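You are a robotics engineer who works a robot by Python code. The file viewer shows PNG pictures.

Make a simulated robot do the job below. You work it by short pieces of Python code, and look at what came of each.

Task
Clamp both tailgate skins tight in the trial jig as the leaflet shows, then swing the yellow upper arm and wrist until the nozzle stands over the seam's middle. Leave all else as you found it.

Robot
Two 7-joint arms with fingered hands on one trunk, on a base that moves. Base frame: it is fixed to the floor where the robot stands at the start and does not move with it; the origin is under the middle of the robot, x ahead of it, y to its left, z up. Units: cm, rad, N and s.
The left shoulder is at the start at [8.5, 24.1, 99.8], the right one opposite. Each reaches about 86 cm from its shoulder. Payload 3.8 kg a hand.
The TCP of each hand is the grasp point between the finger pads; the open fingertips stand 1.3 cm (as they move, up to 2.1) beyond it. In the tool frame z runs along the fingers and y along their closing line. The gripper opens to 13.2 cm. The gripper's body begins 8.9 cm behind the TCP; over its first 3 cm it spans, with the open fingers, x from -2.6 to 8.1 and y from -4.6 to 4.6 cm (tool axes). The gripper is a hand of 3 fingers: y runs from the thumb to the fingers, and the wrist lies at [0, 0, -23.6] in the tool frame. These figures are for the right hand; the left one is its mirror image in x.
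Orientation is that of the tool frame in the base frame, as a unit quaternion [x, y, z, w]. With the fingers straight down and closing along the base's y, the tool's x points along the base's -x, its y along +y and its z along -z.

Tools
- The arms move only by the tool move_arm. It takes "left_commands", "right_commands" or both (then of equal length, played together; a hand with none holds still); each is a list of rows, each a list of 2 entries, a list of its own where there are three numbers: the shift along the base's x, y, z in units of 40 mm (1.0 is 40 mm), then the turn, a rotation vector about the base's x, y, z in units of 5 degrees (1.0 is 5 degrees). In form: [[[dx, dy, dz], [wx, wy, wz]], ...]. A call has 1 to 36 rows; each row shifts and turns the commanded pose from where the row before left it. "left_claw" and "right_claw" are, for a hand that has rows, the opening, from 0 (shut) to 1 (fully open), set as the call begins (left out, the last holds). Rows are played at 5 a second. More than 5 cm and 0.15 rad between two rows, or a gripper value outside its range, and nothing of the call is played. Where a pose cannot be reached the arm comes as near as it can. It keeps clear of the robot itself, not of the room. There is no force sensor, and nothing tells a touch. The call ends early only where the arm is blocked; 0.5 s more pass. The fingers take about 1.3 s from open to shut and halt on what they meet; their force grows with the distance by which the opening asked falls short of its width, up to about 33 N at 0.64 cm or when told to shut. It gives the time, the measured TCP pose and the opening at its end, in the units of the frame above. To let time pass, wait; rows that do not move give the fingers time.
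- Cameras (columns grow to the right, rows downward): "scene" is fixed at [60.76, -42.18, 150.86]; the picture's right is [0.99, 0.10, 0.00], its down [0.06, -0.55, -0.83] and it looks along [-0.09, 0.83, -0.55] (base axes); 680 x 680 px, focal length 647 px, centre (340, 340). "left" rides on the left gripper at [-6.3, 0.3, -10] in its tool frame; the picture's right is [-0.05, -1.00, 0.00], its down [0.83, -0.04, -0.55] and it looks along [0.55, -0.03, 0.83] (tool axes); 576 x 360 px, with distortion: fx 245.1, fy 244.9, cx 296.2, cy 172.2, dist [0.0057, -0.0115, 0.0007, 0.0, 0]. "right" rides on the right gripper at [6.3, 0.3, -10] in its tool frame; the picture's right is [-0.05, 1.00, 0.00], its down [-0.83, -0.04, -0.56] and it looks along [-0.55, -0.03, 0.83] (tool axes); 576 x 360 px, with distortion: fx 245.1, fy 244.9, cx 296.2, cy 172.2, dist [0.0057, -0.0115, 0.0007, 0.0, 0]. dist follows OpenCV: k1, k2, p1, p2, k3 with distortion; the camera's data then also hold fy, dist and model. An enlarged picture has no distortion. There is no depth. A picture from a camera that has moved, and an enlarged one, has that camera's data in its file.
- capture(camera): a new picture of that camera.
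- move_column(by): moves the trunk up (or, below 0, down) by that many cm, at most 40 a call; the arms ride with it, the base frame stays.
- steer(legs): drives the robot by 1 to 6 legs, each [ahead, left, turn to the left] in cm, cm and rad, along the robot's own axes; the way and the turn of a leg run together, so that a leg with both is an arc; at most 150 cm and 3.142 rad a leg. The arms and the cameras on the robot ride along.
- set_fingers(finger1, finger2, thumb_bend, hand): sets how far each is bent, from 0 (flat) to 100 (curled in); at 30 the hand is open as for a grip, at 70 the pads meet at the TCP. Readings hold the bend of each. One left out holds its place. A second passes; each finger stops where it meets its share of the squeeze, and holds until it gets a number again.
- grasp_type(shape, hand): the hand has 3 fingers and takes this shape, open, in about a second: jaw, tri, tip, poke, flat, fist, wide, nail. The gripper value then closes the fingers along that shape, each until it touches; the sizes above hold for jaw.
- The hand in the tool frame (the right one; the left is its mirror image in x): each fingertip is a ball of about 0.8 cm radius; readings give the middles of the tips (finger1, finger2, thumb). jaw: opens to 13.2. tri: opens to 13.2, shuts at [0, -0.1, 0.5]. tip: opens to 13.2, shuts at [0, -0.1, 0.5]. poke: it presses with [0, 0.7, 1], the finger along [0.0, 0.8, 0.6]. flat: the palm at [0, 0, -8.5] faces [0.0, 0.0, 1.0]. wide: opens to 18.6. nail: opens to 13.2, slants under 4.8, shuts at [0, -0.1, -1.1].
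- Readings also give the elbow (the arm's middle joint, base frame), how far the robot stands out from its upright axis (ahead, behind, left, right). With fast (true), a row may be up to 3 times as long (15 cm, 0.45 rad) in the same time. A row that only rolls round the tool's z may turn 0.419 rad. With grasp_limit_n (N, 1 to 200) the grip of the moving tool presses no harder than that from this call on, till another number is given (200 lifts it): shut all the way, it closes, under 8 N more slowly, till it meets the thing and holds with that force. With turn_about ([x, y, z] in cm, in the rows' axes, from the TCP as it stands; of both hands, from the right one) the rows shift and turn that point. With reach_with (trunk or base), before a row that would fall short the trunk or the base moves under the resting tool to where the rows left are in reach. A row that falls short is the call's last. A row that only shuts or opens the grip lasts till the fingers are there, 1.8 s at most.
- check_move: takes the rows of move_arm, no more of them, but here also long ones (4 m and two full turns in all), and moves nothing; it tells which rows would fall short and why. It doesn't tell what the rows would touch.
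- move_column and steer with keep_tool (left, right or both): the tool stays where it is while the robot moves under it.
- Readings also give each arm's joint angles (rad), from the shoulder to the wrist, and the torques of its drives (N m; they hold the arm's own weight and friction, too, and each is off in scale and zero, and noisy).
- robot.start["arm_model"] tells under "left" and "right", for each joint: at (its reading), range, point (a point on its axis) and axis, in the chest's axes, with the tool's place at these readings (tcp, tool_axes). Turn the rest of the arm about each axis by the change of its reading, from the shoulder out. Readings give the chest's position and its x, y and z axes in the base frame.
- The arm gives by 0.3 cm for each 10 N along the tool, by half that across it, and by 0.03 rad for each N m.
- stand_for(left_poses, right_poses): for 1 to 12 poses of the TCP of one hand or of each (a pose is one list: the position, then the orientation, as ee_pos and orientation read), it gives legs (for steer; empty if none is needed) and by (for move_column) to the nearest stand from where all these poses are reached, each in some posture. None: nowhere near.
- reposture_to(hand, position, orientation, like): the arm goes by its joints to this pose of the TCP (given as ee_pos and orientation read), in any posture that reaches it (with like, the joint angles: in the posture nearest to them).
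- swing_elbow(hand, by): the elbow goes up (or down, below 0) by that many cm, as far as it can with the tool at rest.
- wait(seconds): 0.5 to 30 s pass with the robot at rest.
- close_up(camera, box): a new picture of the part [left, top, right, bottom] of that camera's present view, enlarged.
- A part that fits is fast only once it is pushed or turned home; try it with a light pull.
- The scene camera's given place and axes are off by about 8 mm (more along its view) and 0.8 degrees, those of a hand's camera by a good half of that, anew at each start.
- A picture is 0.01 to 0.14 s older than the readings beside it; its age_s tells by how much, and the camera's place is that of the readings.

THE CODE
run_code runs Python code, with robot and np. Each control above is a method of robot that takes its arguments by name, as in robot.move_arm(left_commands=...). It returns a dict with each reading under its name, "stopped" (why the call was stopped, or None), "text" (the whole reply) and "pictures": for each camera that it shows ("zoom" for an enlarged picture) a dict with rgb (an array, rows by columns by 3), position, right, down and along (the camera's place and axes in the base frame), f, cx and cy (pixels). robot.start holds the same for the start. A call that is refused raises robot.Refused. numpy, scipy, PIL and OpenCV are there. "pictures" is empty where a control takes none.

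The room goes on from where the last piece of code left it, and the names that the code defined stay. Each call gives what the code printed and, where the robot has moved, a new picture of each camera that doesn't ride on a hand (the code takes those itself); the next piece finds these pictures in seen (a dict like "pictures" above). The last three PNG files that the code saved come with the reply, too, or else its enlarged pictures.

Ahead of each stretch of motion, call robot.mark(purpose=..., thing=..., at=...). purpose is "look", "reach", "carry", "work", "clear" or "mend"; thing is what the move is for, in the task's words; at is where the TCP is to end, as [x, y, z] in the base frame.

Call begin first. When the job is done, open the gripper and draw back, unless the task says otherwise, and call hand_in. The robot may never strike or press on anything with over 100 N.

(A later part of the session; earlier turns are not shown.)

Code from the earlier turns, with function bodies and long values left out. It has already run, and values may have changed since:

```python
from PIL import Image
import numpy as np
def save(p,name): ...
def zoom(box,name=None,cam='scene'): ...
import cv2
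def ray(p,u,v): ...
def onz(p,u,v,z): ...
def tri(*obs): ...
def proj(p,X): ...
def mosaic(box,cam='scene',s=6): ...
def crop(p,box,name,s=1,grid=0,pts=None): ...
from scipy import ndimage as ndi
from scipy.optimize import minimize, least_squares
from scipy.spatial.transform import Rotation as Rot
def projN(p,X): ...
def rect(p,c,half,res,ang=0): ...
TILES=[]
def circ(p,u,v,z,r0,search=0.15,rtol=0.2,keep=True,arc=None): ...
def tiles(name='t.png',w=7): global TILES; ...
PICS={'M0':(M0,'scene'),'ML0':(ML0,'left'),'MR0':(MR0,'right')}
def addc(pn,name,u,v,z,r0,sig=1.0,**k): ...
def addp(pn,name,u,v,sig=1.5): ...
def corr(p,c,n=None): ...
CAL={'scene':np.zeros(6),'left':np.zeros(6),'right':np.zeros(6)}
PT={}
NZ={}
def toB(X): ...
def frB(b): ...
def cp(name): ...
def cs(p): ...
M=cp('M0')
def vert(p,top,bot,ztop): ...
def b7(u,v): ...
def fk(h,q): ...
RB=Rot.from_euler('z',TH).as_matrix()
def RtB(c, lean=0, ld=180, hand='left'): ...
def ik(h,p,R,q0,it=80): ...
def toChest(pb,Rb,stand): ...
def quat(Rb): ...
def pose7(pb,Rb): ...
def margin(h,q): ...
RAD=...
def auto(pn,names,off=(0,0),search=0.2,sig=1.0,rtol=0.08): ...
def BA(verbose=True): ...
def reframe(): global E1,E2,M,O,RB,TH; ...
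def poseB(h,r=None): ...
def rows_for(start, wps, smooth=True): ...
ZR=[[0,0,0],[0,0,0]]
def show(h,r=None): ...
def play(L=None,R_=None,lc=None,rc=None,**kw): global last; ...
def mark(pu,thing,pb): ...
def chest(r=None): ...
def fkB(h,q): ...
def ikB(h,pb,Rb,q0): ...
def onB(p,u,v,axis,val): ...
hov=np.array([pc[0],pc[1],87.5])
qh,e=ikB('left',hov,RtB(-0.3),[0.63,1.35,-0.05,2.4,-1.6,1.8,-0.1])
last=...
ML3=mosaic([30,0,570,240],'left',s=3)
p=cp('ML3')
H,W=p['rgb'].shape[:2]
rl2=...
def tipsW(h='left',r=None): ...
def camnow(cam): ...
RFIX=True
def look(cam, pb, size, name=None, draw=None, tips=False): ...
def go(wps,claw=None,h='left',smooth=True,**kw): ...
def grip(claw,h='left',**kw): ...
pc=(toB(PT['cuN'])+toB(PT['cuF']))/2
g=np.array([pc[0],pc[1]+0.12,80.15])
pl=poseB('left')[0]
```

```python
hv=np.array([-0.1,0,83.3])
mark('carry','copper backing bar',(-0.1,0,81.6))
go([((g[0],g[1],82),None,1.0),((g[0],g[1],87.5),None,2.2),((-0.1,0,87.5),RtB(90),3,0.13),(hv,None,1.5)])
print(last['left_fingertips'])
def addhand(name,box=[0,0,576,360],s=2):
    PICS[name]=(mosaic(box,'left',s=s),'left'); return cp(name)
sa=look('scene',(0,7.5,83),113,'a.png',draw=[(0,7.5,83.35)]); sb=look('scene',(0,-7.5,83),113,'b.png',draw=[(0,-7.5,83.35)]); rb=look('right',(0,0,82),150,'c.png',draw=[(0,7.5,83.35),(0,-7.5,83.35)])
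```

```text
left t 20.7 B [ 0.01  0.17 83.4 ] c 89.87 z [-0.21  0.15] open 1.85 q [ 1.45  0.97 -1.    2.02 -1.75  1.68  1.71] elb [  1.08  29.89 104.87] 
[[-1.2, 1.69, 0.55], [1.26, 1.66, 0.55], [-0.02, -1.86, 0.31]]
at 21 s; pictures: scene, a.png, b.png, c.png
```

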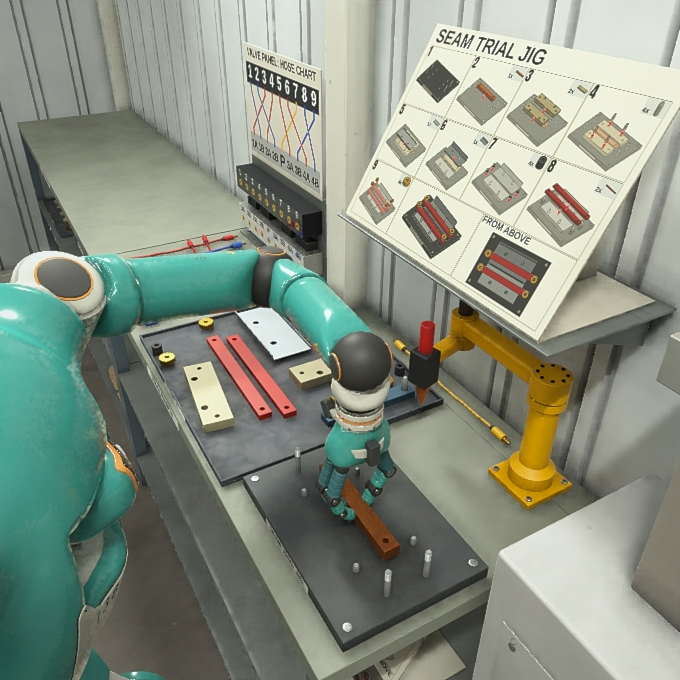

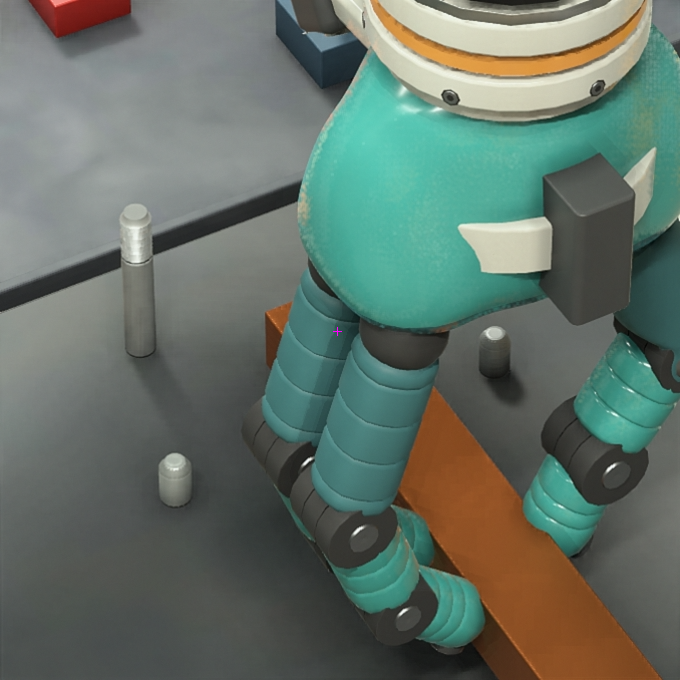

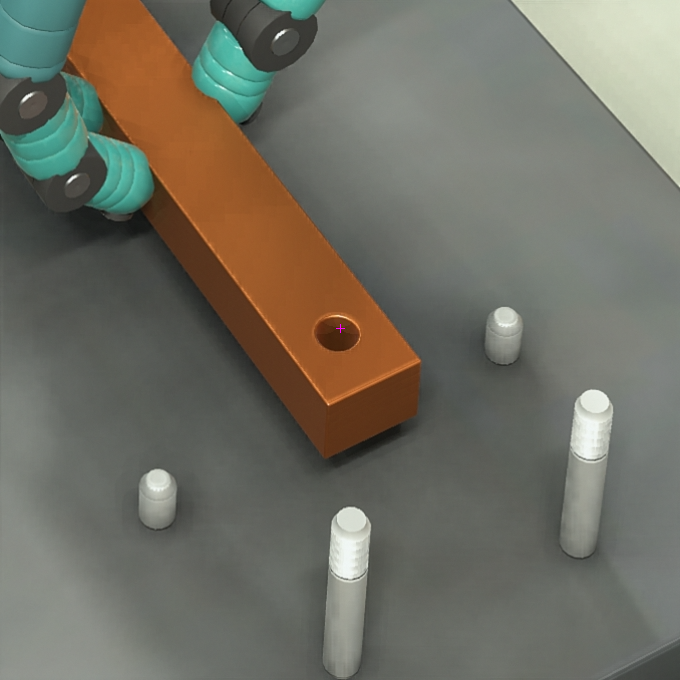

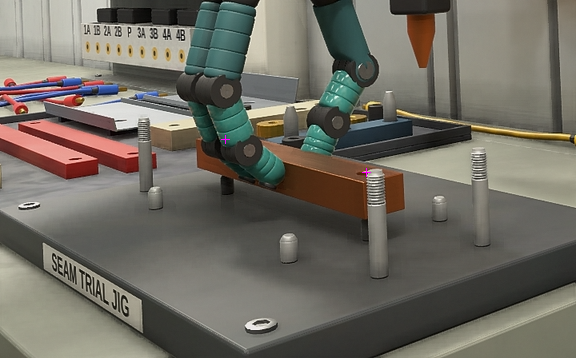

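```python
p=addhand('ML4',s=3); H,W=p['rgb'].shape[:2]; crop(p,[0,0,W,H],'a.png',s=0.8,pts=[projN(p,PT[n]) for n in PT if n[0] in 'dt' or n[:2]=='sc'])
```

```text
at 21 s; pictures: a.png
```

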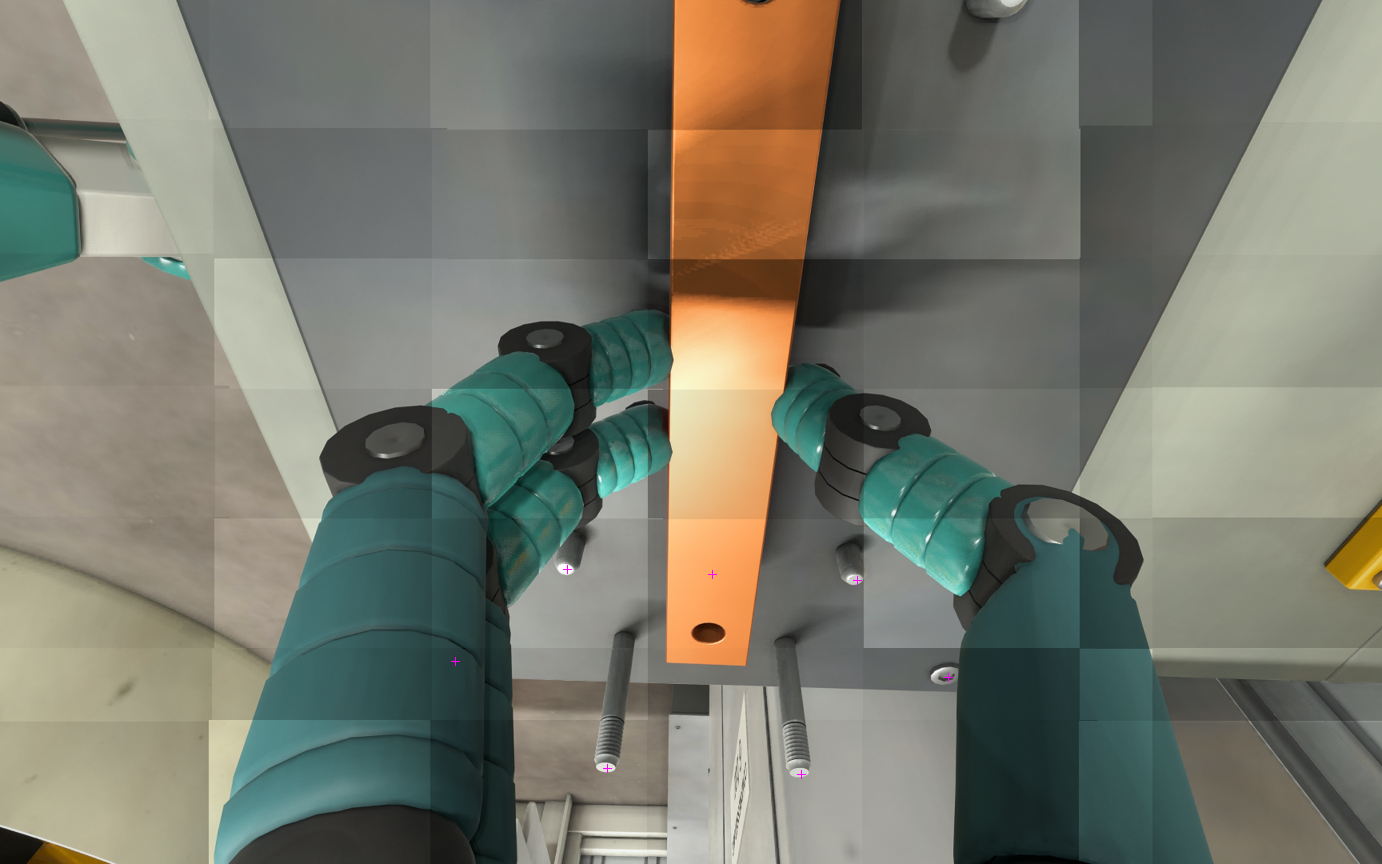

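```python
def seg(a,b,n=None,faces=None):
    a=np.array(a,float);b=np.array(b,float); L=np.linalg.norm(b-a); n=n or max(4,int(L/0.25))
    t=np.linspace(0.06 if L<4 else 0.015,0.94 if L<4 else 0.985,n)[:,None]
    return dict(P=a+(b-a)*t,T=np.tile((b-a)/L,(n,1)),F=faces)
def cir(c,r,n=28,faces=[(0,0,1)]):
    t=np.linspace(0,2*np.pi,n,endpoint=False)
    return dict(P=np.array(c)+r*np.c_[np.cos(t),np.sin(t),0*t],T=np.c_[-np.sin(t),np.cos(t),0*t],F=faces)
def boxm(x0,x1,y0,y1,H):
    c=[(x0,y0),(x1,y0),(x1,y1),(x0,y1)]; nn=[(0,-1,0),(1,0,0),(0,1,0),(-1,0,0)]; E=[]
    for i in range(4):
        a,b=c[i],c[(i+1)%4]
        E+=[seg((*a,0),(*b,0),faces=[(0,0,1),nn[i]]),seg((*a,-H),(*b,-H),faces=[nn[i]]),seg((*a,0),(*a,-H),faces=[nn[i],nn[i-1]])]
    return E
def toBcam(p):
    q=dict(p); q['position']=toB(p['position'])
    for k in('right','down','along'): q[k]=RB.T@np.array(p[k])
    return q
def prep(p):
    q=toBcam(p); f=p['rgb'].astype(np.float32)
    q['g']=ndi.gaussian_filter(np.sqrt(f+8)*12,(0.9,0.9,0))
    hsv=cv2.cvtColor(p['rgb'],cv2.COLOR_RGB2HSV)
    m=((hsv[...,0]>72)&(hsv[...,0]<100)&(hsv[...,1]>85)).astype(np.uint8)
    q['mask']=cv2.dilate(m,np.ones((7,7),np.uint8))>0
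    return q
def T6(x): return Rot.from_rotvec(x[3:6]).as_matrix(),np.array(x[:3])
def match(q,P,T,wcm):
    uv=projN(q,P); t=projN(q,P+0.01*T)-uv; t/=np.linalg.norm(t,axis=1)[:,None]+1e-9; nr=np.c_[-t[:,1],t[:,0]]
    sc=q['f']/((P-q['position'])@q['along']); H,W=q['mask'].shape
    w=np.maximum(wcm*sc,1.5); s=np.linspace(-1,1,41)[None]*w[:,None]
    X=uv[:,None]+s[...,None]*nr[:,None]-0.5; G=0
    for k in range(3):
        a=ndi.map_coordinates(q['g'][...,k],[X[...,1]+.5*nr[:,None,1],X[...,0]+.5*nr[:,None,0]],order=1,mode='nearest')
        b=ndi.map_coordinates(q['g'][...,k],[X[...,1]-.5*nr[:,None,1],X[...,0]-.5*nr[:,None,0]],order=1,mode='nearest'); G=G+(a-b)**2
    G=np.sqrt(G); Gw=G*np.exp(-0.4*np.linspace(-1,1,41)**2); j=Gw.argmax(1); i=np.arange(len(P))
    ok=(j>0)&(j<40)&(G[i,j]>2.5)&(uv[:,0]>4)&(uv[:,0]<W-4)&(uv[:,1]>4)&(uv[:,1]<H-4)&(sc>0)
    ok&=~q['mask'][np.clip(uv[:,1].astype(int),0,H-1),np.clip(uv[:,0].astype(int),0,W-1)]
    return uv+s[i,j][:,None]*nr,nr,ok,sc
def vis(E,R,t,q):
    P=[];T=[]
    for e in E:
        Pw=e['P']@R.T+t; v=q['position']-Pw; v/=np.linalg.norm(v,axis=1)[:,None]
        k=np.ones(len(Pw),bool) if e['F'] is None else ((v@(np.array(e['F'],float)@R.T).T).max(1)>0.1)
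        P.append(e['P'][k]);T.append(e['T'][k])
    return np.vstack(P),np.vstack(T)
def fixm(names): return [cir(toB(PT[n]),RAD[n[0]](n),20) for n in names]
def camadj(q,n):
    q=dict(q); R=Rot.from_rotvec(n[3:]).as_matrix(); q['position']=q['position']+n[:3]
    for k in('right','down','along'): q[k]=R@q[k]
    return q
def fit(E,x0,pics,left=None,fixed=None,prior=(1,1,1,.1,.1,.1),ws=(0.3,0.2,0.12,0.08,0.05,0.05),name='f.png',quiet=False):
    Q=[prep(p) for p in pics]; isl=[False]*len(Q)
    for p in (left or []): Q.append(prep(p)); isl.append(True)
    x0=np.array(x0,float); x=np.r_[x0,np.zeros(6)]
    for w in ws:
        R,t=T6(x); D=[]
        for q0_,l in zip(Q,isl):
            q=camadj(q0_,x[6:]) if l else q0_
            P,T=vis(E,R,t,q); m,nr,ok,sc=match(q,P@R.T+t,T@R.T,w); D.append((q0_,l,True,P[ok],m[ok],nr[ok],sc[ok]))
            if l and fixed:
                P,T=vis(fixed,np.eye(3),np.zeros(3),q); m,nr,ok,sc=match(q,P,T,min(w,0.12)); D.append((q0_,l,False,P[ok],m[ok],nr[ok],sc[ok]))
        def res(x):
            R,t=T6(x); r=[]
            for q0_,l,mv,P,m,nr,sc in D:
                if len(P): r.append(((projN(camadj(q0_,x[6:]) if l else q0_,P@R.T+t if mv else P)-m)*nr).sum(1)/sc/max(0.025,w/4))
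            return np.concatenate(r)
        def full(x):
            r=res(x); return np.r_[np.sign(r)*np.sqrt(np.log1p(r*r)),(x[:6]-x0)/prior,x[6:]/np.array([.04]*3+[.001]*3)]
        x=least_squares(full,x,x_scale=[1,1,1,.1,.1,.1,1,1,1,.05,.05,.05],max_nfev=30).x
    R,t=T6(x); ims=[]
    for q0_,l in zip(Q,isl):
        q=camadj(q0_,x[6:]) if l else q0_; im=q['rgb'].copy()
        P,T=vis(E,R,t,q); P=P@R.T+t
        if l and fixed: P=np.vstack([P,vis(fixed,np.eye(3),np.zeros(3),q)[0]])
        for u in projN(q,P):
            if abs(u).max()<3000: cv2.circle(im,(int(u[0]*4-2),int(u[1]*4-2)),3,(0,255,0),-1,cv2.LINE_AA,2)
        if im.shape[1]==576 and not l: im=im[::-1,::-1]
        ims.append(im)
    big=[i for i in ims if i.shape[0]>400]; sm=[i for i in ims if i.shape[0]<=400]
    cols=[cv2.resize(i,(720,720)) for i in big]
    for k in range(0,len(sm),2):
        cols.append(np.vstack([cv2.resize(np.ascontiguousarray(i),(576,360)) for i in sm[k:k+2]]+([np.zeros((360,576,3),np.uint8)] if len(sm[k:k+2])==1 else [])))
    if name: Image.fromarray(np.hstack(cols)).save(name)
    r=res(x)
    if not quiet: print('pos',x[:3].round(3).tolist(),'rot deg',np.degrees(x[3:6]).round(2),'cam',x[6:9],np.degrees(x[9:]),'n',len(r),'inl %.2f'%np.mean(abs(r)<1.2))
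    return x[:6]
CU=boxm(-1.16,1.16,-8.97,8.97,1.62)+[cir((0,7.5,0),.47),cir((0,-7.5,0),.47)]
s1=look('scene',(0,-1,83),150); r1=look('right',(0,0,82),150); l1=camnow('left')
x=fit(CU,[0,0,83.3,0,0,0],[s1,r1],[l1],fixm(['dRf','dRb','tRf','tRb','scFR']))
R,t=T6(x); print('bottom holes',R@[0,7.5,-1.62]+t,R@[0,-7.5,-1.62]+t)
```

```text
pos [-0.076, -0.026, 83.283] rot deg [ 0.13 -2.09 -0.06] cam [ 0.    0.   -0.03] [-0.12 -0.07  0.07] n 589 inl 0.71
bottom holes [-0.01  7.48 81.68] [-0.02 -7.52 81.65]
at 21 s; pictures: f.png
```

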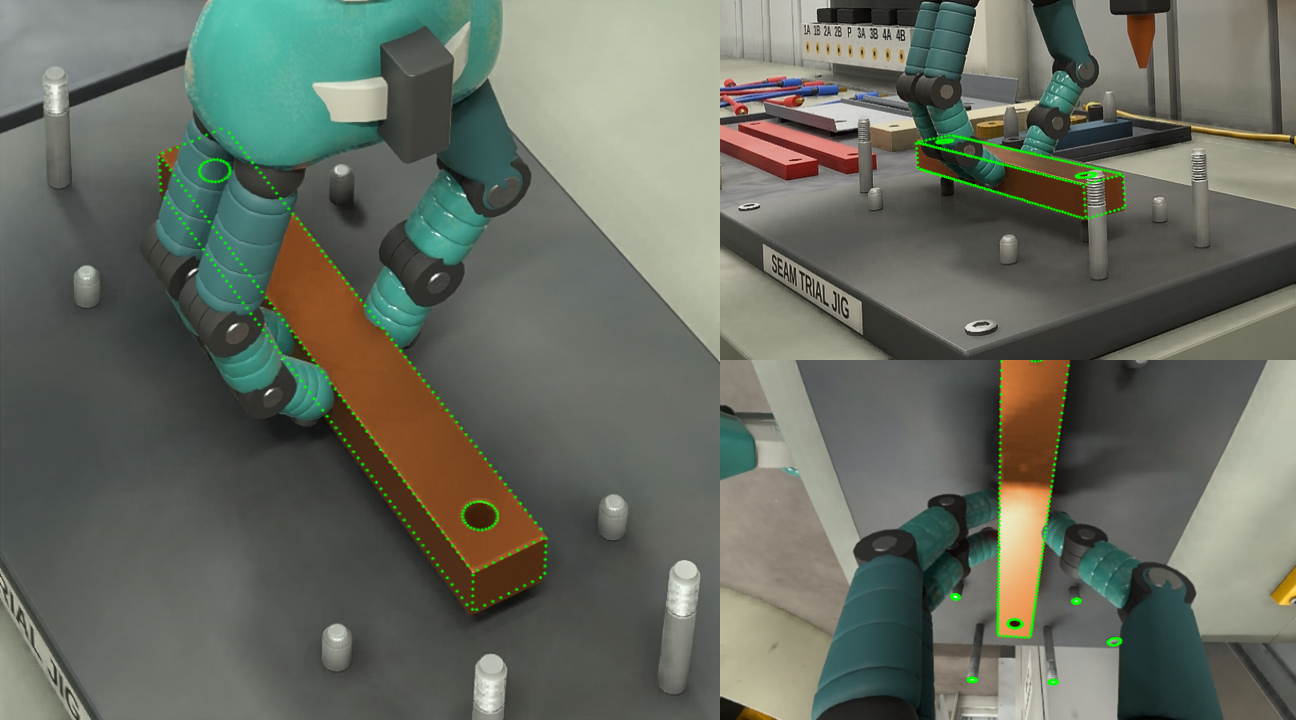

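```python
def rel(steps,claw=None,h='left',smooth=False,**kw):
    # steps: (dB, rotvec deg in bench axes or None, cm per row)
    p=np.zeros(3);R=np.eye(3);w=[]
    for s in steps:
        p=p+np.array(s[0],float)
        if s[1] is not None: R=Rot.from_rotvec(np.radians(s[1])).as_matrix()@R
        w.append((p.copy(),R.copy(),*s[2:]))
    rows=rows_for((np.zeros(3),np.eye(3)),w,smooth)
    return play(rows,None,lc=claw,**kw) if h=='left' else play(None,rows,rc=claw,**kw)
mark('work','copper backing bar',(0,0.15,81.7))
rel([((0.02,0.02,-0.4),None,0.4),((0.02,0,-1.33),None,0.35)])
s1=look('scene',(0,-1,82),150); r1=look('right',(0,0,82),150); l1=camnow('left')
x=fit(CU,[0,0,81.62,0,0,0],[s1,r1],[l1],fixm(['dRf','dRb','tRf','tRb','scFR']))
```

```text
left t 22.1 B [-0.06  0.05 81.76] c 89.87 z [-0.21  0.15] open 1.85 q [ 1.42  0.96 -1.02  2.01 -1.79  1.65  1.7 ] elb [  1.04  29.79 103.53] 
pos [-0.034, -0.061, 81.7] rot deg [-0.46 -0.99 -0.06] cam [-0.02 -0.02 -0.09] [-0.07 -0.05  0.02] n 559 inl 0.75
at 22 s; pictures: scene, f.png
```

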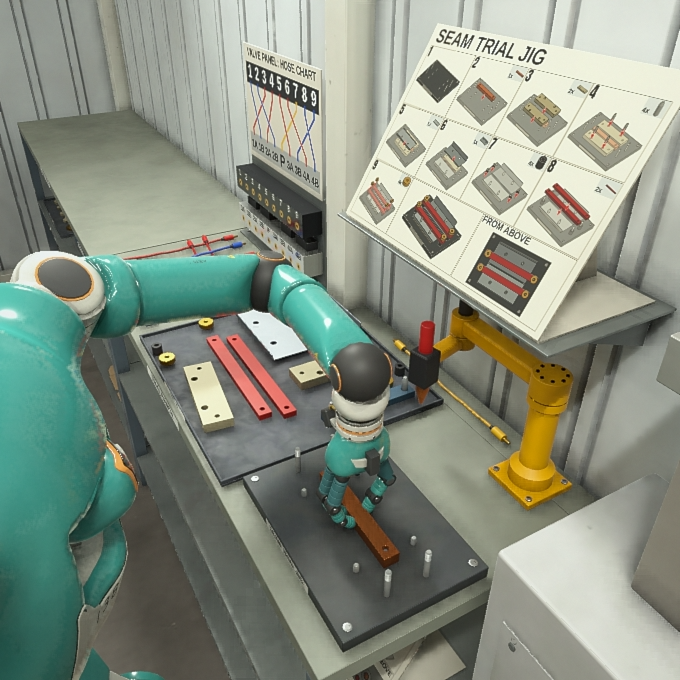

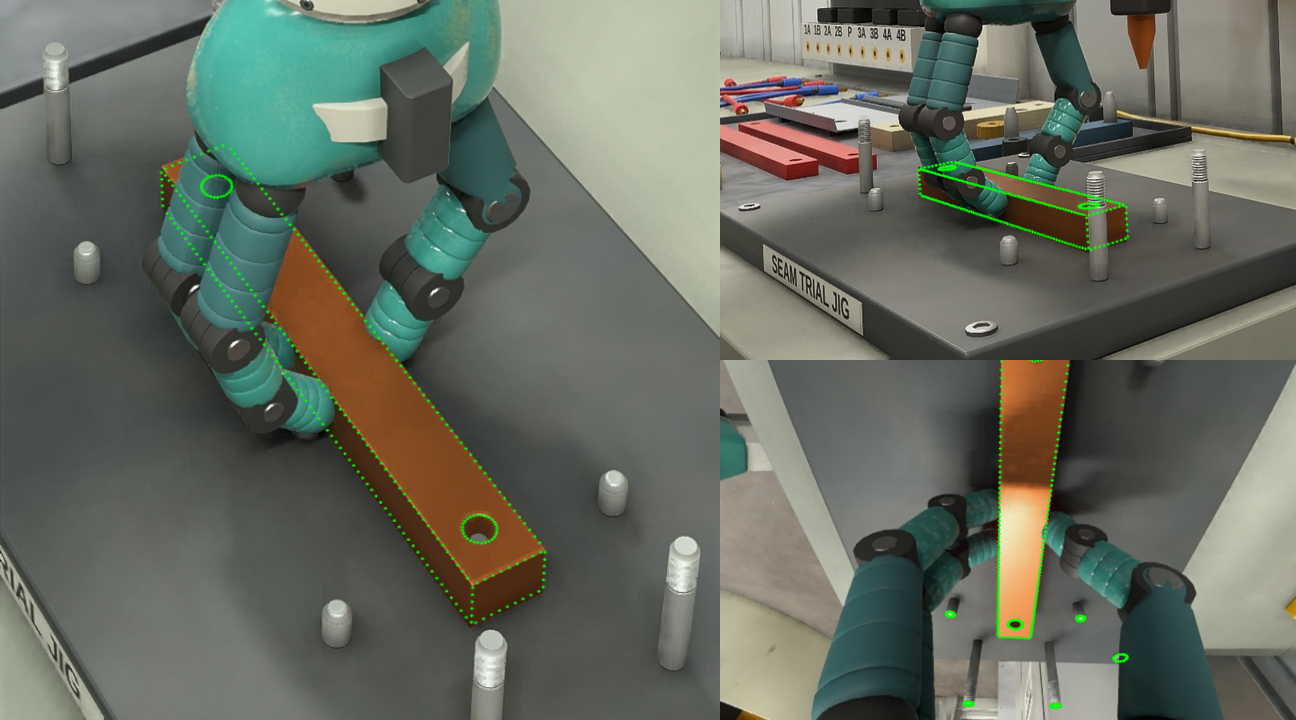

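```python
rel([((0,0.03,-0.3),None,0.3)])
s1=look('scene',(0,-1,82),150); r1=look('right',(0,0,82),150); l1=camnow('left')
x=fit(CU,[0,0,81.62,0,0,0],[s1,r1],[l1],fixm(['dRf','dRb','tRf','tRb','scFR']),name=None)
look('right',(0,-4,81),70,'a.png'); print(last['left_joint torques'],last['left_fingertips'])
```

```text
left t 22.7 B [-0.07  0.06 81.71] c 89.87 z [-0.2  -0.11] open 1.89 q [ 1.42  0.96 -1.02  2.01 -1.79  1.65  1.69] elb [  0.7   29.77 103.47] 
pos [-0.03, -0.057, 81.769] rot deg [ 0.15 -1.16 -0.08] cam [-0.04 -0.   -0.  ] [-0.13 -0.04  0.04] n 517 inl 0.87
[11.1, 5.41, 4.52, 1.01, 0.13, 0.52, 0.05] [[-1.2, 1.69, 0.55], [1.26, 1.66, 0.55], [-0.02, -1.86, 0.31]]
at 23 s; pictures: scene, a.png
```

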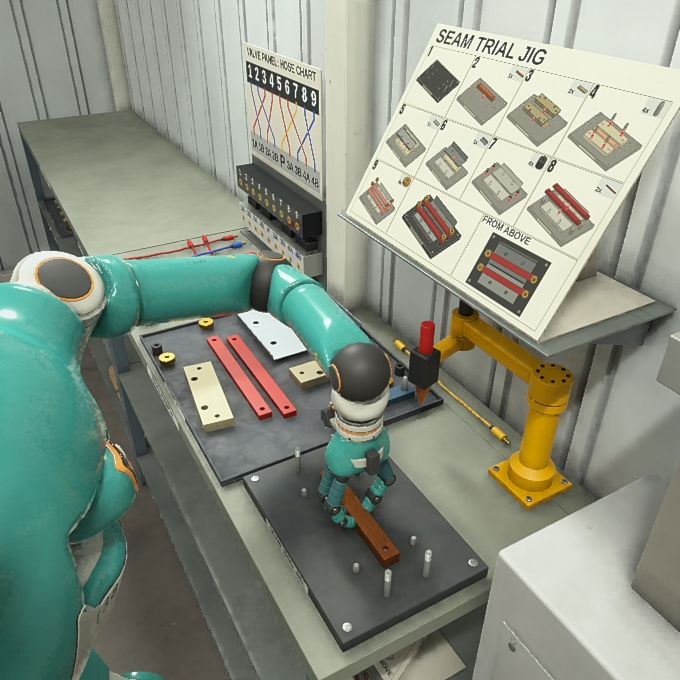

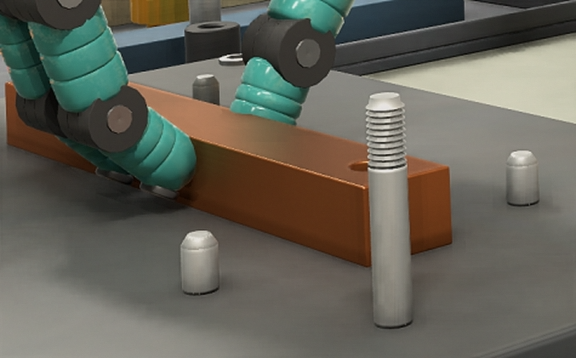

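```python
mark('clear','copper backing bar',(0,0,87))
rel([((0,0,0.3),None,0.15),((0,0,0.0),None,1)],claw=4.0/13.2)
a,b=toB(PT['b1sn']),toB(PT['b1sf']); c1=(a+b)/2; ang1=np.degrees(np.arctan2(*(b-a)[1::-1])); print(c1,ang1)
Rg=RtB(ang1,4.4,ang1+90)
hv=np.array([c1[0]+0.05,c1[1],83.5])
mark('reach','near rest block',hv)
go([((0,0,84),None,1.3),((-1,3,87.5),None,2.5),((-7,30,87.5),Rg,3.5),(hv,None,2.2)],claw=6.6/13.2)
s1=look('scene',(0,0,82),150); r1=look('right',(0,0,82),150)
x=fit(CU,[0,0,81.62,0,0,0],[s1,r1])
look('left',poseB('left')[0],450,'a.png',tips=True); look('scene',poseB('left')[0],130,'b.png',tips=True)
```

```text
left t 23.8 B [-0.15  0.28 81.69] c 89.87 z [-0.21  0.15] open 4.02 q [ 1.42  0.96 -1.02  2.01 -1.79  1.65  1.7 ] elb [  0.73  29.99 103.75] 
[-8.41 38.04 80.28] 82.58122583656916
left t 29.2 B [-8.49 37.84 83.53] c 82.39 z [ 4.72 -1.03] open 6.53 q [-0.86  1.27  0.94  2.44 -1.75  1.31  0.68] elb [-32.85  56.96 113.05] 
pos [-0.031, -0.052, 81.768] rot deg [ 0.05 -1.13 -0.09] cam [0. 0. 0.] [0. 0. 0.] n 466 inl 0.93
at 29 s; pictures: scene, f.png, a.png, b.png
```

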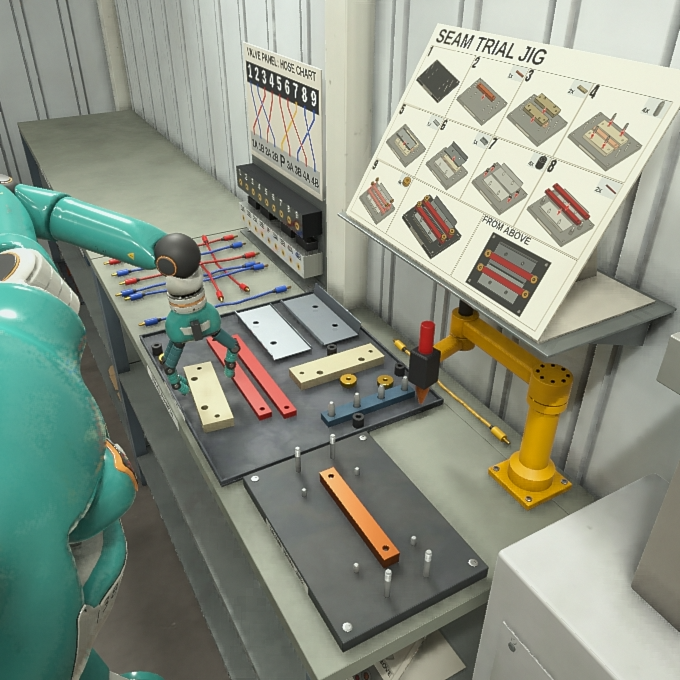

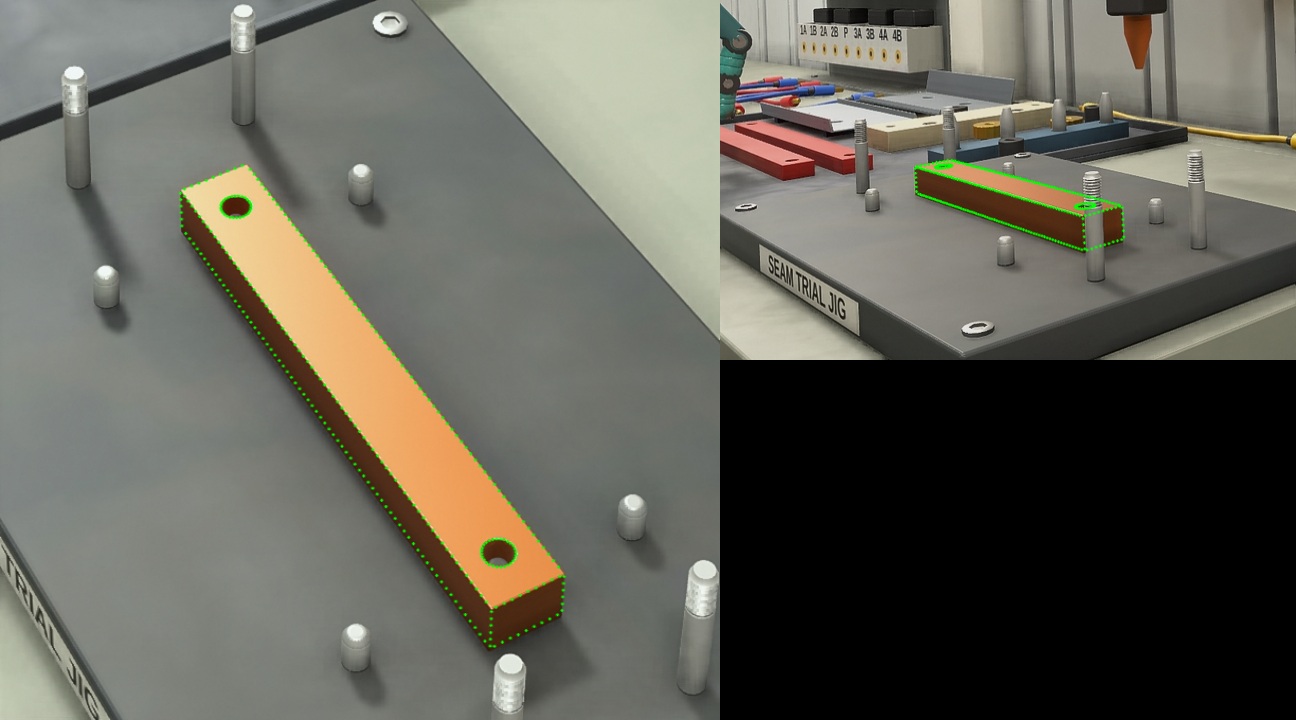

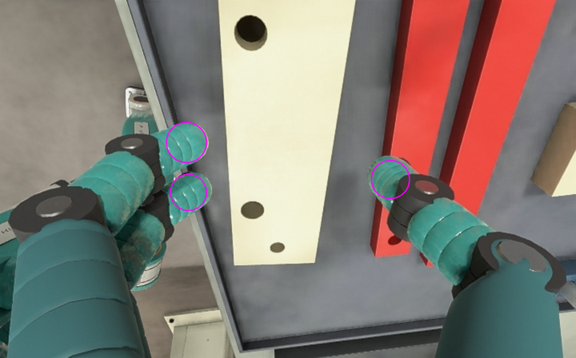

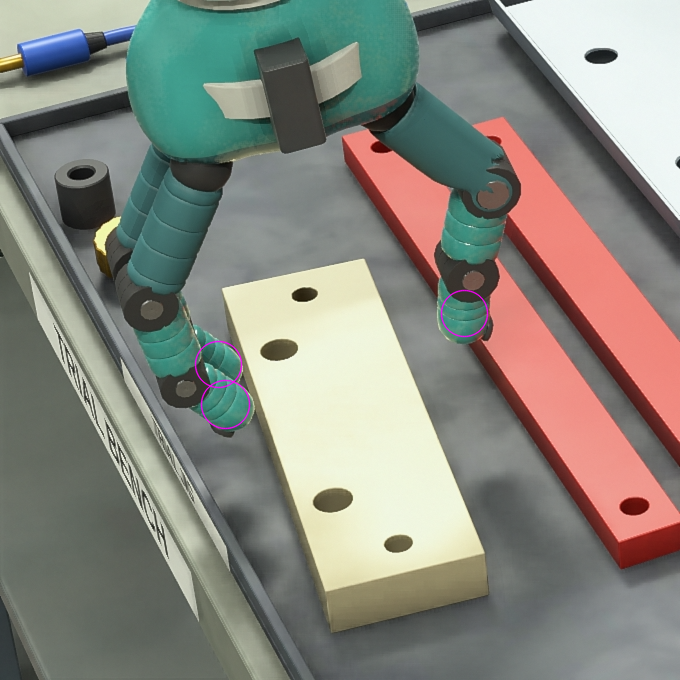

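```python
RFIX=False
ZJ=80.0
def jigm():
    E=[]
    for n in ['tRf','tRb','tLf','tLb']:
        b=toB(PT[n]); E+=[cir(b,.3,14),dict(cyl=(b[0],b[1],.4,ZJ+0.15,b[2]-1.9))]
    for n in ['scNR','scNL','scFR','scFL']: E.append(cir(toB(PT[n]),.58,20))
    return E
def vis(E,R,t,q):
    P=[];T=[]
    for e in E:
        if 'cyl' in e:
            x_,y_,r_,z0,z1=e['cyl']; c=R.T@(q['position']-t); d=np.array([c[0]-x_,c[1]-y_,0]); d/=np.linalg.norm(d); s=np.array([-d[1],d[0],0])
            for sg in(-1,1):
                zz=np.linspace(z0,z1,max(4,int(abs(z1-z0)/.15))); P.append(np.c_[0*zz+x_,0*zz+y_,zz]+sg*r_*s); T.append(np.tile([0,0,1.],(len(zz),1)))
            continue
        Pw=e['P']@R.T+t; v=q['position']-Pw; v/=np.linalg.norm(v,axis=1)[:,None]
        k=np.ones(len(Pw),bool) if e['F'] is None else ((v@(np.array(e['F'],float)@R.T).T).max(1)>0.1)
        P.append(e['P'][k]);T.append(e['T'][k])
    return np.vstack(P),np.vstack(T)
# plate edges measured in the calibrated side view
P2=cp('MR2')
for q in [(977,127),(365,327),(1365,346)]: print('plate corner',onB(P2,*q,2,80.0))
print('plate', tri((P2,977,127),(M,1279,2177)),toB(tri((P2,977,127),(M,1279,2177))[0]))
for q in [(1279,2177),(2151,1724),(677,1184),(1419,907)]: print('plate corner',toB(onz(M,*q,80.0)))
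ra=look('right',(0,-7,81),60,'a.png'); rb=look('right',(0,7,81),60,'b.png'); look('scene',(0,-7,81),60,'c.png')
```

```text
plate corner [-10.92 -15.44  80.  ]
plate corner [ 10.7  -15.64  80.  ]
plate corner [-11.04  14.96  80.  ]
plate (array([57.99,  1.72, 79.98]), [0.0, 0.0]) [-10.9  -15.39  79.98]
plate corner [-10.9 -15.4  80. ]
plate corner [ 10.84 -15.46  80.  ]
plate corner [-10.97  15.29  80.  ]
plate corner [10.9  15.28 80.  ]
at 29 s; pictures: a.png, b.png, c.png
```

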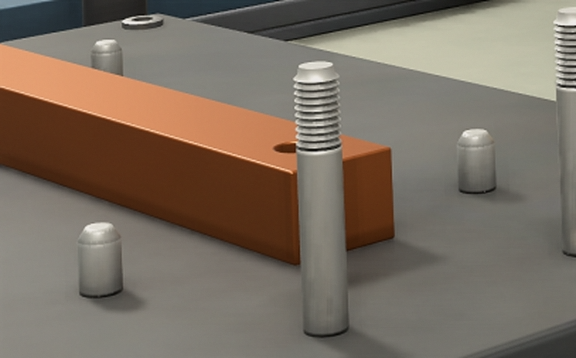

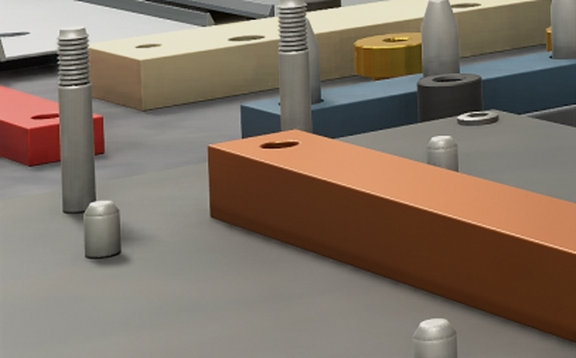

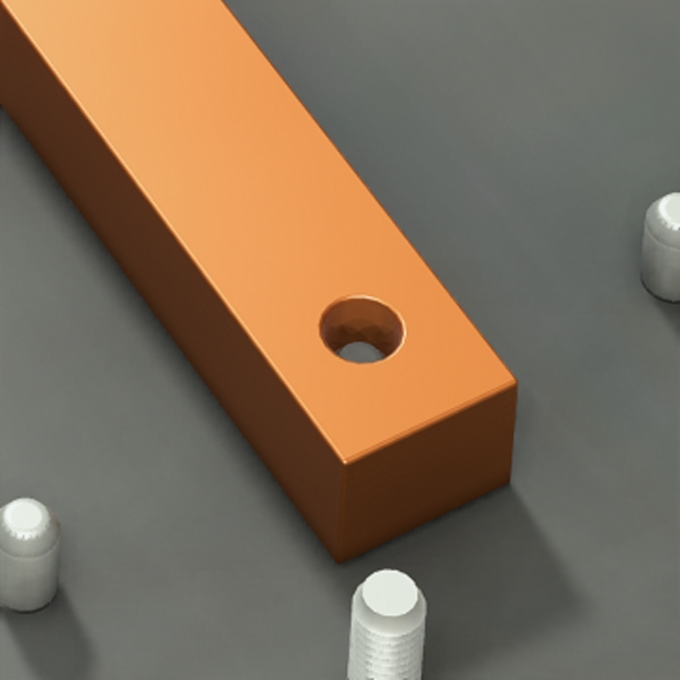

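```python
def fit(E,x0,cams,prior=(1,1,1,.1,.1,.1),ws=(0.3,0.2,0.12,0.08,0.05,0.05),name='f.png',quiet=False,fixed=None):
    # cams: list of (pic,key) key in 's','r','l'
    if fixed is None: fixed=jigm()+[seg((-10.93,-15.4,ZJ),(-10.93,15.3,ZJ),40),seg((-10.9,-15.43,ZJ),(10.9,-15.43,ZJ),30)][:0]
    Q=[(prep(p),k) for p,k in cams]; off={'r':6,'l':12}
    x0=np.array(x0,float); x=np.r_[x0,np.zeros(12)]
    adj=lambda q,k,x: q if k=='s' else camadj(q,x[off[k]:off[k]+6])
    for w in ws:
        R,t=T6(x); D=[]
        for q0_,k in Q:
            q=adj(q0_,k,x)
            P,T=vis(E,R,t,q); m,nr,ok,sc=match(q,P@R.T+t,T@R.T,w); D.append((q0_,k,True,P[ok],m[ok],nr[ok],sc[ok]))
            if k!='s' and fixed:
                P,T=vis(fixed,np.eye(3),np.zeros(3),q); m,nr,ok,sc=match(q,P,T,min(w,0.2)); D.append((q0_,k,False,P[ok],m[ok],nr[ok],sc[ok]))
        def res(x):
            R,t=T6(x); r=[]
            for q0_,k,mv,P,m,nr,sc in D:
                if len(P): r.append(((projN(adj(q0_,k,x),P@R.T+t if mv else P)-m)*nr).sum(1)/sc/max(0.025,w/4))
            return np.concatenate(r)
        def full(x):
            r=res(x); return np.r_[np.sign(r)*np.sqrt(np.log1p(r*r)),(x[:6]-x0)/prior,x[6:]/np.array(([.04]*3+[.001]*3)*2)]
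        x=least_squares(full,x,x_scale=[1,1,1,.1,.1,.1]+[1,1,1,.05,.05,.05]*2,max_nfev=25).x
    R,t=T6(x); ims=[]
    for q0_,k in Q:
        q=adj(q0_,k,x); im=q['rgb'].copy()
        P,T=vis(E,R,t,q); P=P@R.T+t
        if k!='s' and fixed: P=np.vstack([P,vis(fixed,np.eye(3),np.zeros(3),q)[0]])
        P=P[(P-q['position'])@q['along']>0]
        for u in projN(q,P):
            if abs(u).max()<3000: cv2.circle(im,(int(u[0]*4-2),int(u[1]*4-2)),2,(0,255,0),-1,cv2.LINE_AA,2)
        if k=='r': im=im[::-1,::-1]
        ims.append(im)
    if name: sheet(ims,name)
    r=res(x)
    if not quiet: print('pos',x[:3].round(3).tolist(),'rot deg',np.degrees(x[3:6]).round(2),'rcam',x[6:9],np.degrees(x[9:12]),'lcam',x[12:15],np.degrees(x[15:]),'n',len(r),'inl %.2f'%np.mean(abs(r)<1.2))
    global LASTADJ; LASTADJ=x[6:]
    return x[:6]
def sheet(ims,name):
    big=[i for i in ims if i.shape[0]>400]; sm=[i for i in ims if i.shape[0]<=400]
    cols=[cv2.resize(i,(720,720)) for i in big]
    for k in range(0,len(sm),2):
        cols.append(np.vstack([cv2.resize(np.ascontiguousarray(i),(576,360)) for i in sm[k:k+2]]+([np.zeros((360,576,3),np.uint8)] if len(sm[k:k+2])==1 else [])))
    Image.fromarray(np.hstack(cols)).save(name)
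s1=look('scene',(0,0,82),150); r1=look('right',(0,-2,82),150)
x=fit(CU,[0,0,81.7,0,0,0],[(s1,'s'),(r1,'r')])
x=fit(CU,[-3.9,20.5,80.27,0,0,np.radians(89.7)],[(M,'s'),(cp('ML3'),'s'),(cp('MR1'),'s'),(cp('MR2'),'s')],name=None)
REST=boxm(-2.62,2.62,-8.97,8.97,1.65)+[cir((0,7.5,0),.45),cir((0,-7.5,0),.45),cir((-1.5,4.5,0),.64),cir((-1.5,-4.5,0),.64)]
x=fit(REST,[*c1,0,0,np.radians(ang1-90)],[(look('scene',c1,113),'s'),(camnow('left'),'s'),(look('right',c1,110),'r')],name='a.png')
```

```text
pos [-0.031, -0.062, 81.771] rot deg [ 0.07 -1.13 -0.09] rcam [-0.02 -0.01  0.01] [ 0.03 -0.03 -0.05] lcam [0. 0. 0.] [0. 0. 0.] n 697 inl 0.88
pos [-3.904, 20.492, 80.282] rot deg [ 0.66 -0.63 89.72] rcam [0. 0. 0.] [0. 0. 0.] lcam [0. 0. 0.] [0. 0. 0.] n 775 inl 0.97
pos [-8.47, 38.069, 80.247] rot deg [ 0.14  0.92 -7.41] rcam [-0.05  0.03  0.03] [-0.01 -0.05 -0.08] lcam [0. 0. 0.] [0. 0. 0.] n 917 inl 0.73
at 29 s; pictures: f.png, a.png
```

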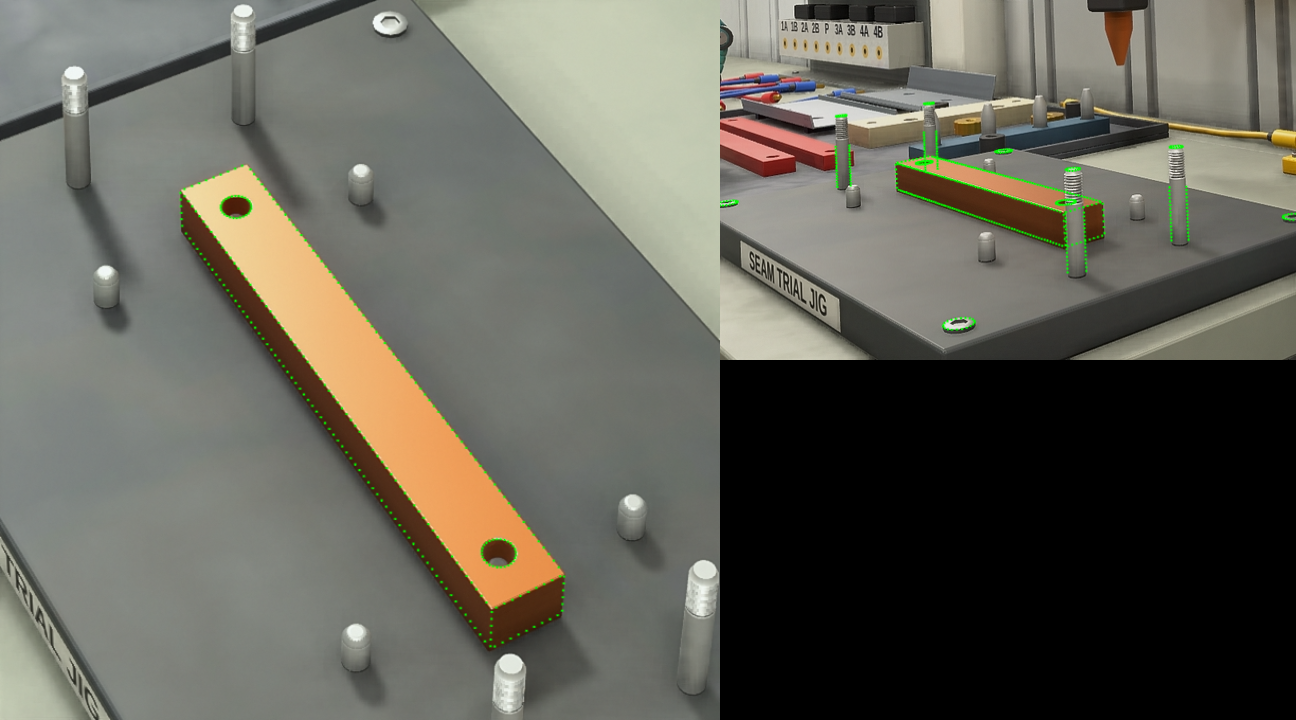

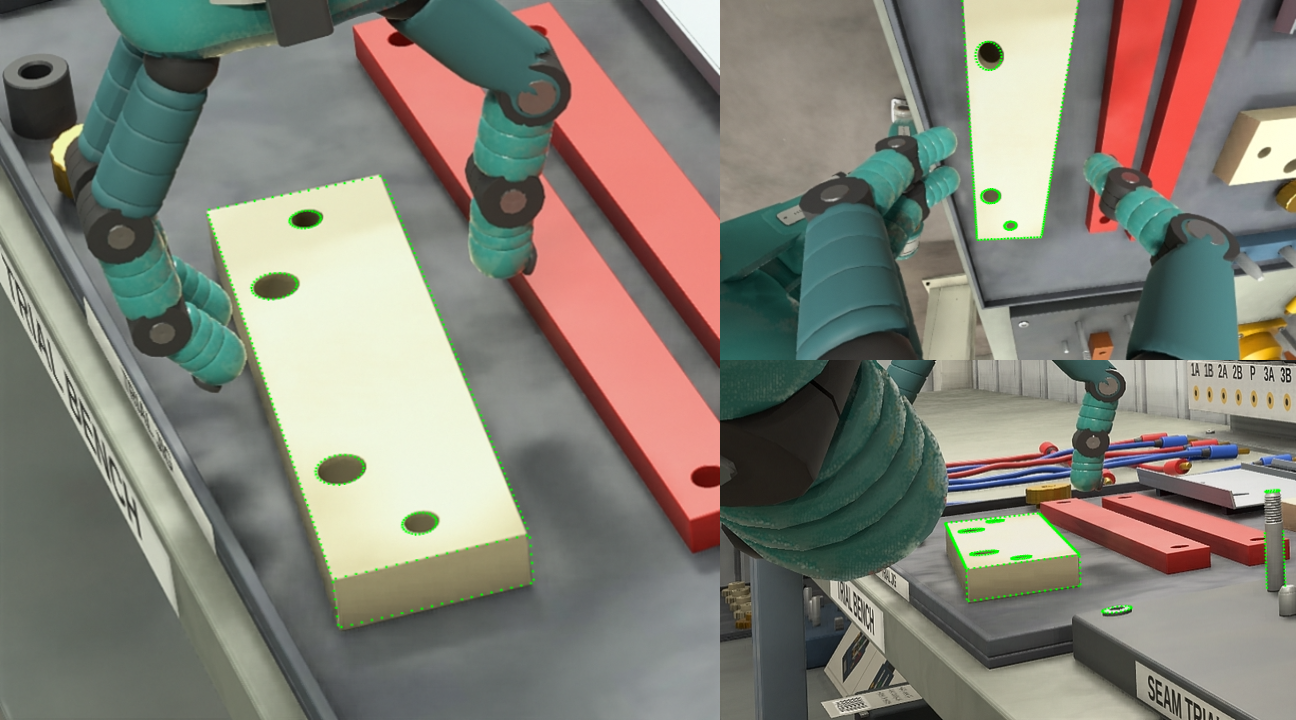

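```python
def edges_off(E,x,p,w=0.15):
    q=prep(p); R,t=T6(x); out=[]
    for e in E:
        P,T=vis([e],R,t,q)
        if len(P)==0: out.append(None); continue
        m,nr,ok,sc=match(q,P@R.T+t,T@R.T,w); out.append((m[ok],nr[ok],sc[ok],ok,P))
    return q,out
def fitdims(fn,d0,x0,pics,free=(0,1,2,5)):
    d=np.array(d0,float); x=np.array(x0,float); Q=[prep(p) for p in pics]
    for w in (0.15,0.1,0.06):
        D=[]; R,t=T6(x); E=fn(*d)
        for q in Q:
            for i,e in enumerate(E):
                Pw=e['P']@R.T+t; v=q['position']-Pw; v/=np.linalg.norm(v,axis=1)[:,None]
                k=((v@(np.array(e['F'],float)@R.T).T).max(1)>0.1) if e['F'] is not None else np.ones(len(Pw),bool)
                m,nr,ok,sc=match(q,Pw,e['T']@R.T,w); ok&=k
                if ok.any(): D.append((q,i,ok,m[ok],nr[ok],sc[ok],len(Pw)))
        def res(z):
            xx=x.copy(); xx[list(free)]=z[:len(free)]; R,t=T6(xx); E=fn(*z[len(free):]); r=[]
            for q,i,ok,m,nr,sc,n in D:
                P=E[i]['P']
                if len(P)!=n: P=np.c_[[np.interp(np.linspace(0,1,n),np.linspace(0,1,len(P)),P[:,k]) for k in range(3)]].T
                r.append(((projN(q,P[ok]@R.T+t)-m)*nr).sum(1)/sc/0.02)
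            return np.r_[np.concatenate(r),(z[len(free):]-d0)/1.0]
        z=least_squares(res,np.r_[x[list(free)],d],loss='cauchy').x; x[list(free)]=z[:len(free)]; d=z[len(free):]
    print('pose',x[:3].round(3).tolist(),np.degrees(x[3:]).round(2),'dims',d.round(3).tolist()); return x,d
cuf=lambda w,l,h,r: boxm(-w,w,-l,l,h)+[cir((0,7.5,0),r),cir((0,-7.5,0),r)]
fitdims(cuf,[1.16,8.97,1.65,.47],[-3.9,20.5,80.27,0,0,np.radians(89.7)],[M,cp('ML3'),cp('MR1'),cp('MR2'),cp('ML1')])
fitdims(cuf,[1.16,8.97,1.65,.47],[0,0,81.72,0,0,0],[s1,r1,ra,rb])
ref=lambda w0,w1,l,h,r,r2: boxm(-w0,w1,-l,l,h)+[cir((0,7.5,0),r),cir((0,-7.5,0),r),cir((-1.5,4.5,0),r2),cir((-1.5,-4.5,0),r2)]
fitdims(ref,[2.62,2.62,8.97,1.68,.45,.64],[*c1,0,0,np.radians(ang1-90)],[M,cp('ML0'),cp('ML1'),cp('ML2'),cp('MR2')])
```

```text
pose [-3.904, 20.494, 80.278] [ 0.    0.   89.72] dims [1.182, 8.969, 1.76, 0.456]
pose [0.002, 0.007, 81.706] [ 0.    0.   -0.13] dims [1.183, 8.995, 1.766, 0.465]
pose [-8.414, 38.045, 80.279] [ 0.    0.   -7.41] dims [2.697, 2.492, 8.987, 1.737, 0.445, 0.634]
at 29 s; pictures: none, as the robot has not moved
```

```python
CU=cuf(1.183,8.98,1.76,.46); REST=ref(2.697,2.492,8.987,1.74,.445,.634)
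perp=np.array([np.cos(np.radians(ang1-90)),np.sin(np.radians(ang1-90)),0])
g=c1-0.22*perp; g[2]=80.45
mark('reach','near rest block',g)
go([(g+[0,0,1.0],Rg,1.2),(g,None,0.6)],claw=6.2/13.2)
grip(0,grasp_limit_n=15)
pl=poseB('left')[0]
sheet([cv2.imread(n)[...,::-1] for n in [(look('scene',pl,113,'t1.png',tips=True),'t1.png')[1],(look('right',pl,70,'t2.png',tips=True),'t2.png')[1],(look('left',pl,350,'t3.png',tips=True),'t3.png')[1]]],'a.png')
import os
for n in('t1.png','t2.png','t3.png'): os.remove(n)
print([toB(t) for t in tipsW()])
```

```text
left t 30.7 B [-8.7  38.09 80.28] c 82.99 z [ 4.19 -0.37] open 6.21 q [-0.84  1.3   0.8   2.42 -1.85  1.24  0.72] elb [-31.84  57.32 112.57] 
left t 32.0 B [-8.7  38.1  80.27] c 82.83 z [ 4.04 -0.32] open 4.74 q [-0.84  1.3   0.8   2.41 -1.85  1.24  0.72] elb [-31.84  57.32 112.57] 
tips [[-1.2, 3.16, 0.58], [1.18, 3.17, 0.49], [0.06, -3.31, 0.39]] [56.0, 55.0, 56.0]
[array([-11.64,  39.68,  79.47]), array([-11.95,  37.32,  79.55]), array([-5.41, 37.62, 80.11])]
at 32 s; pictures: scene, a.png
```

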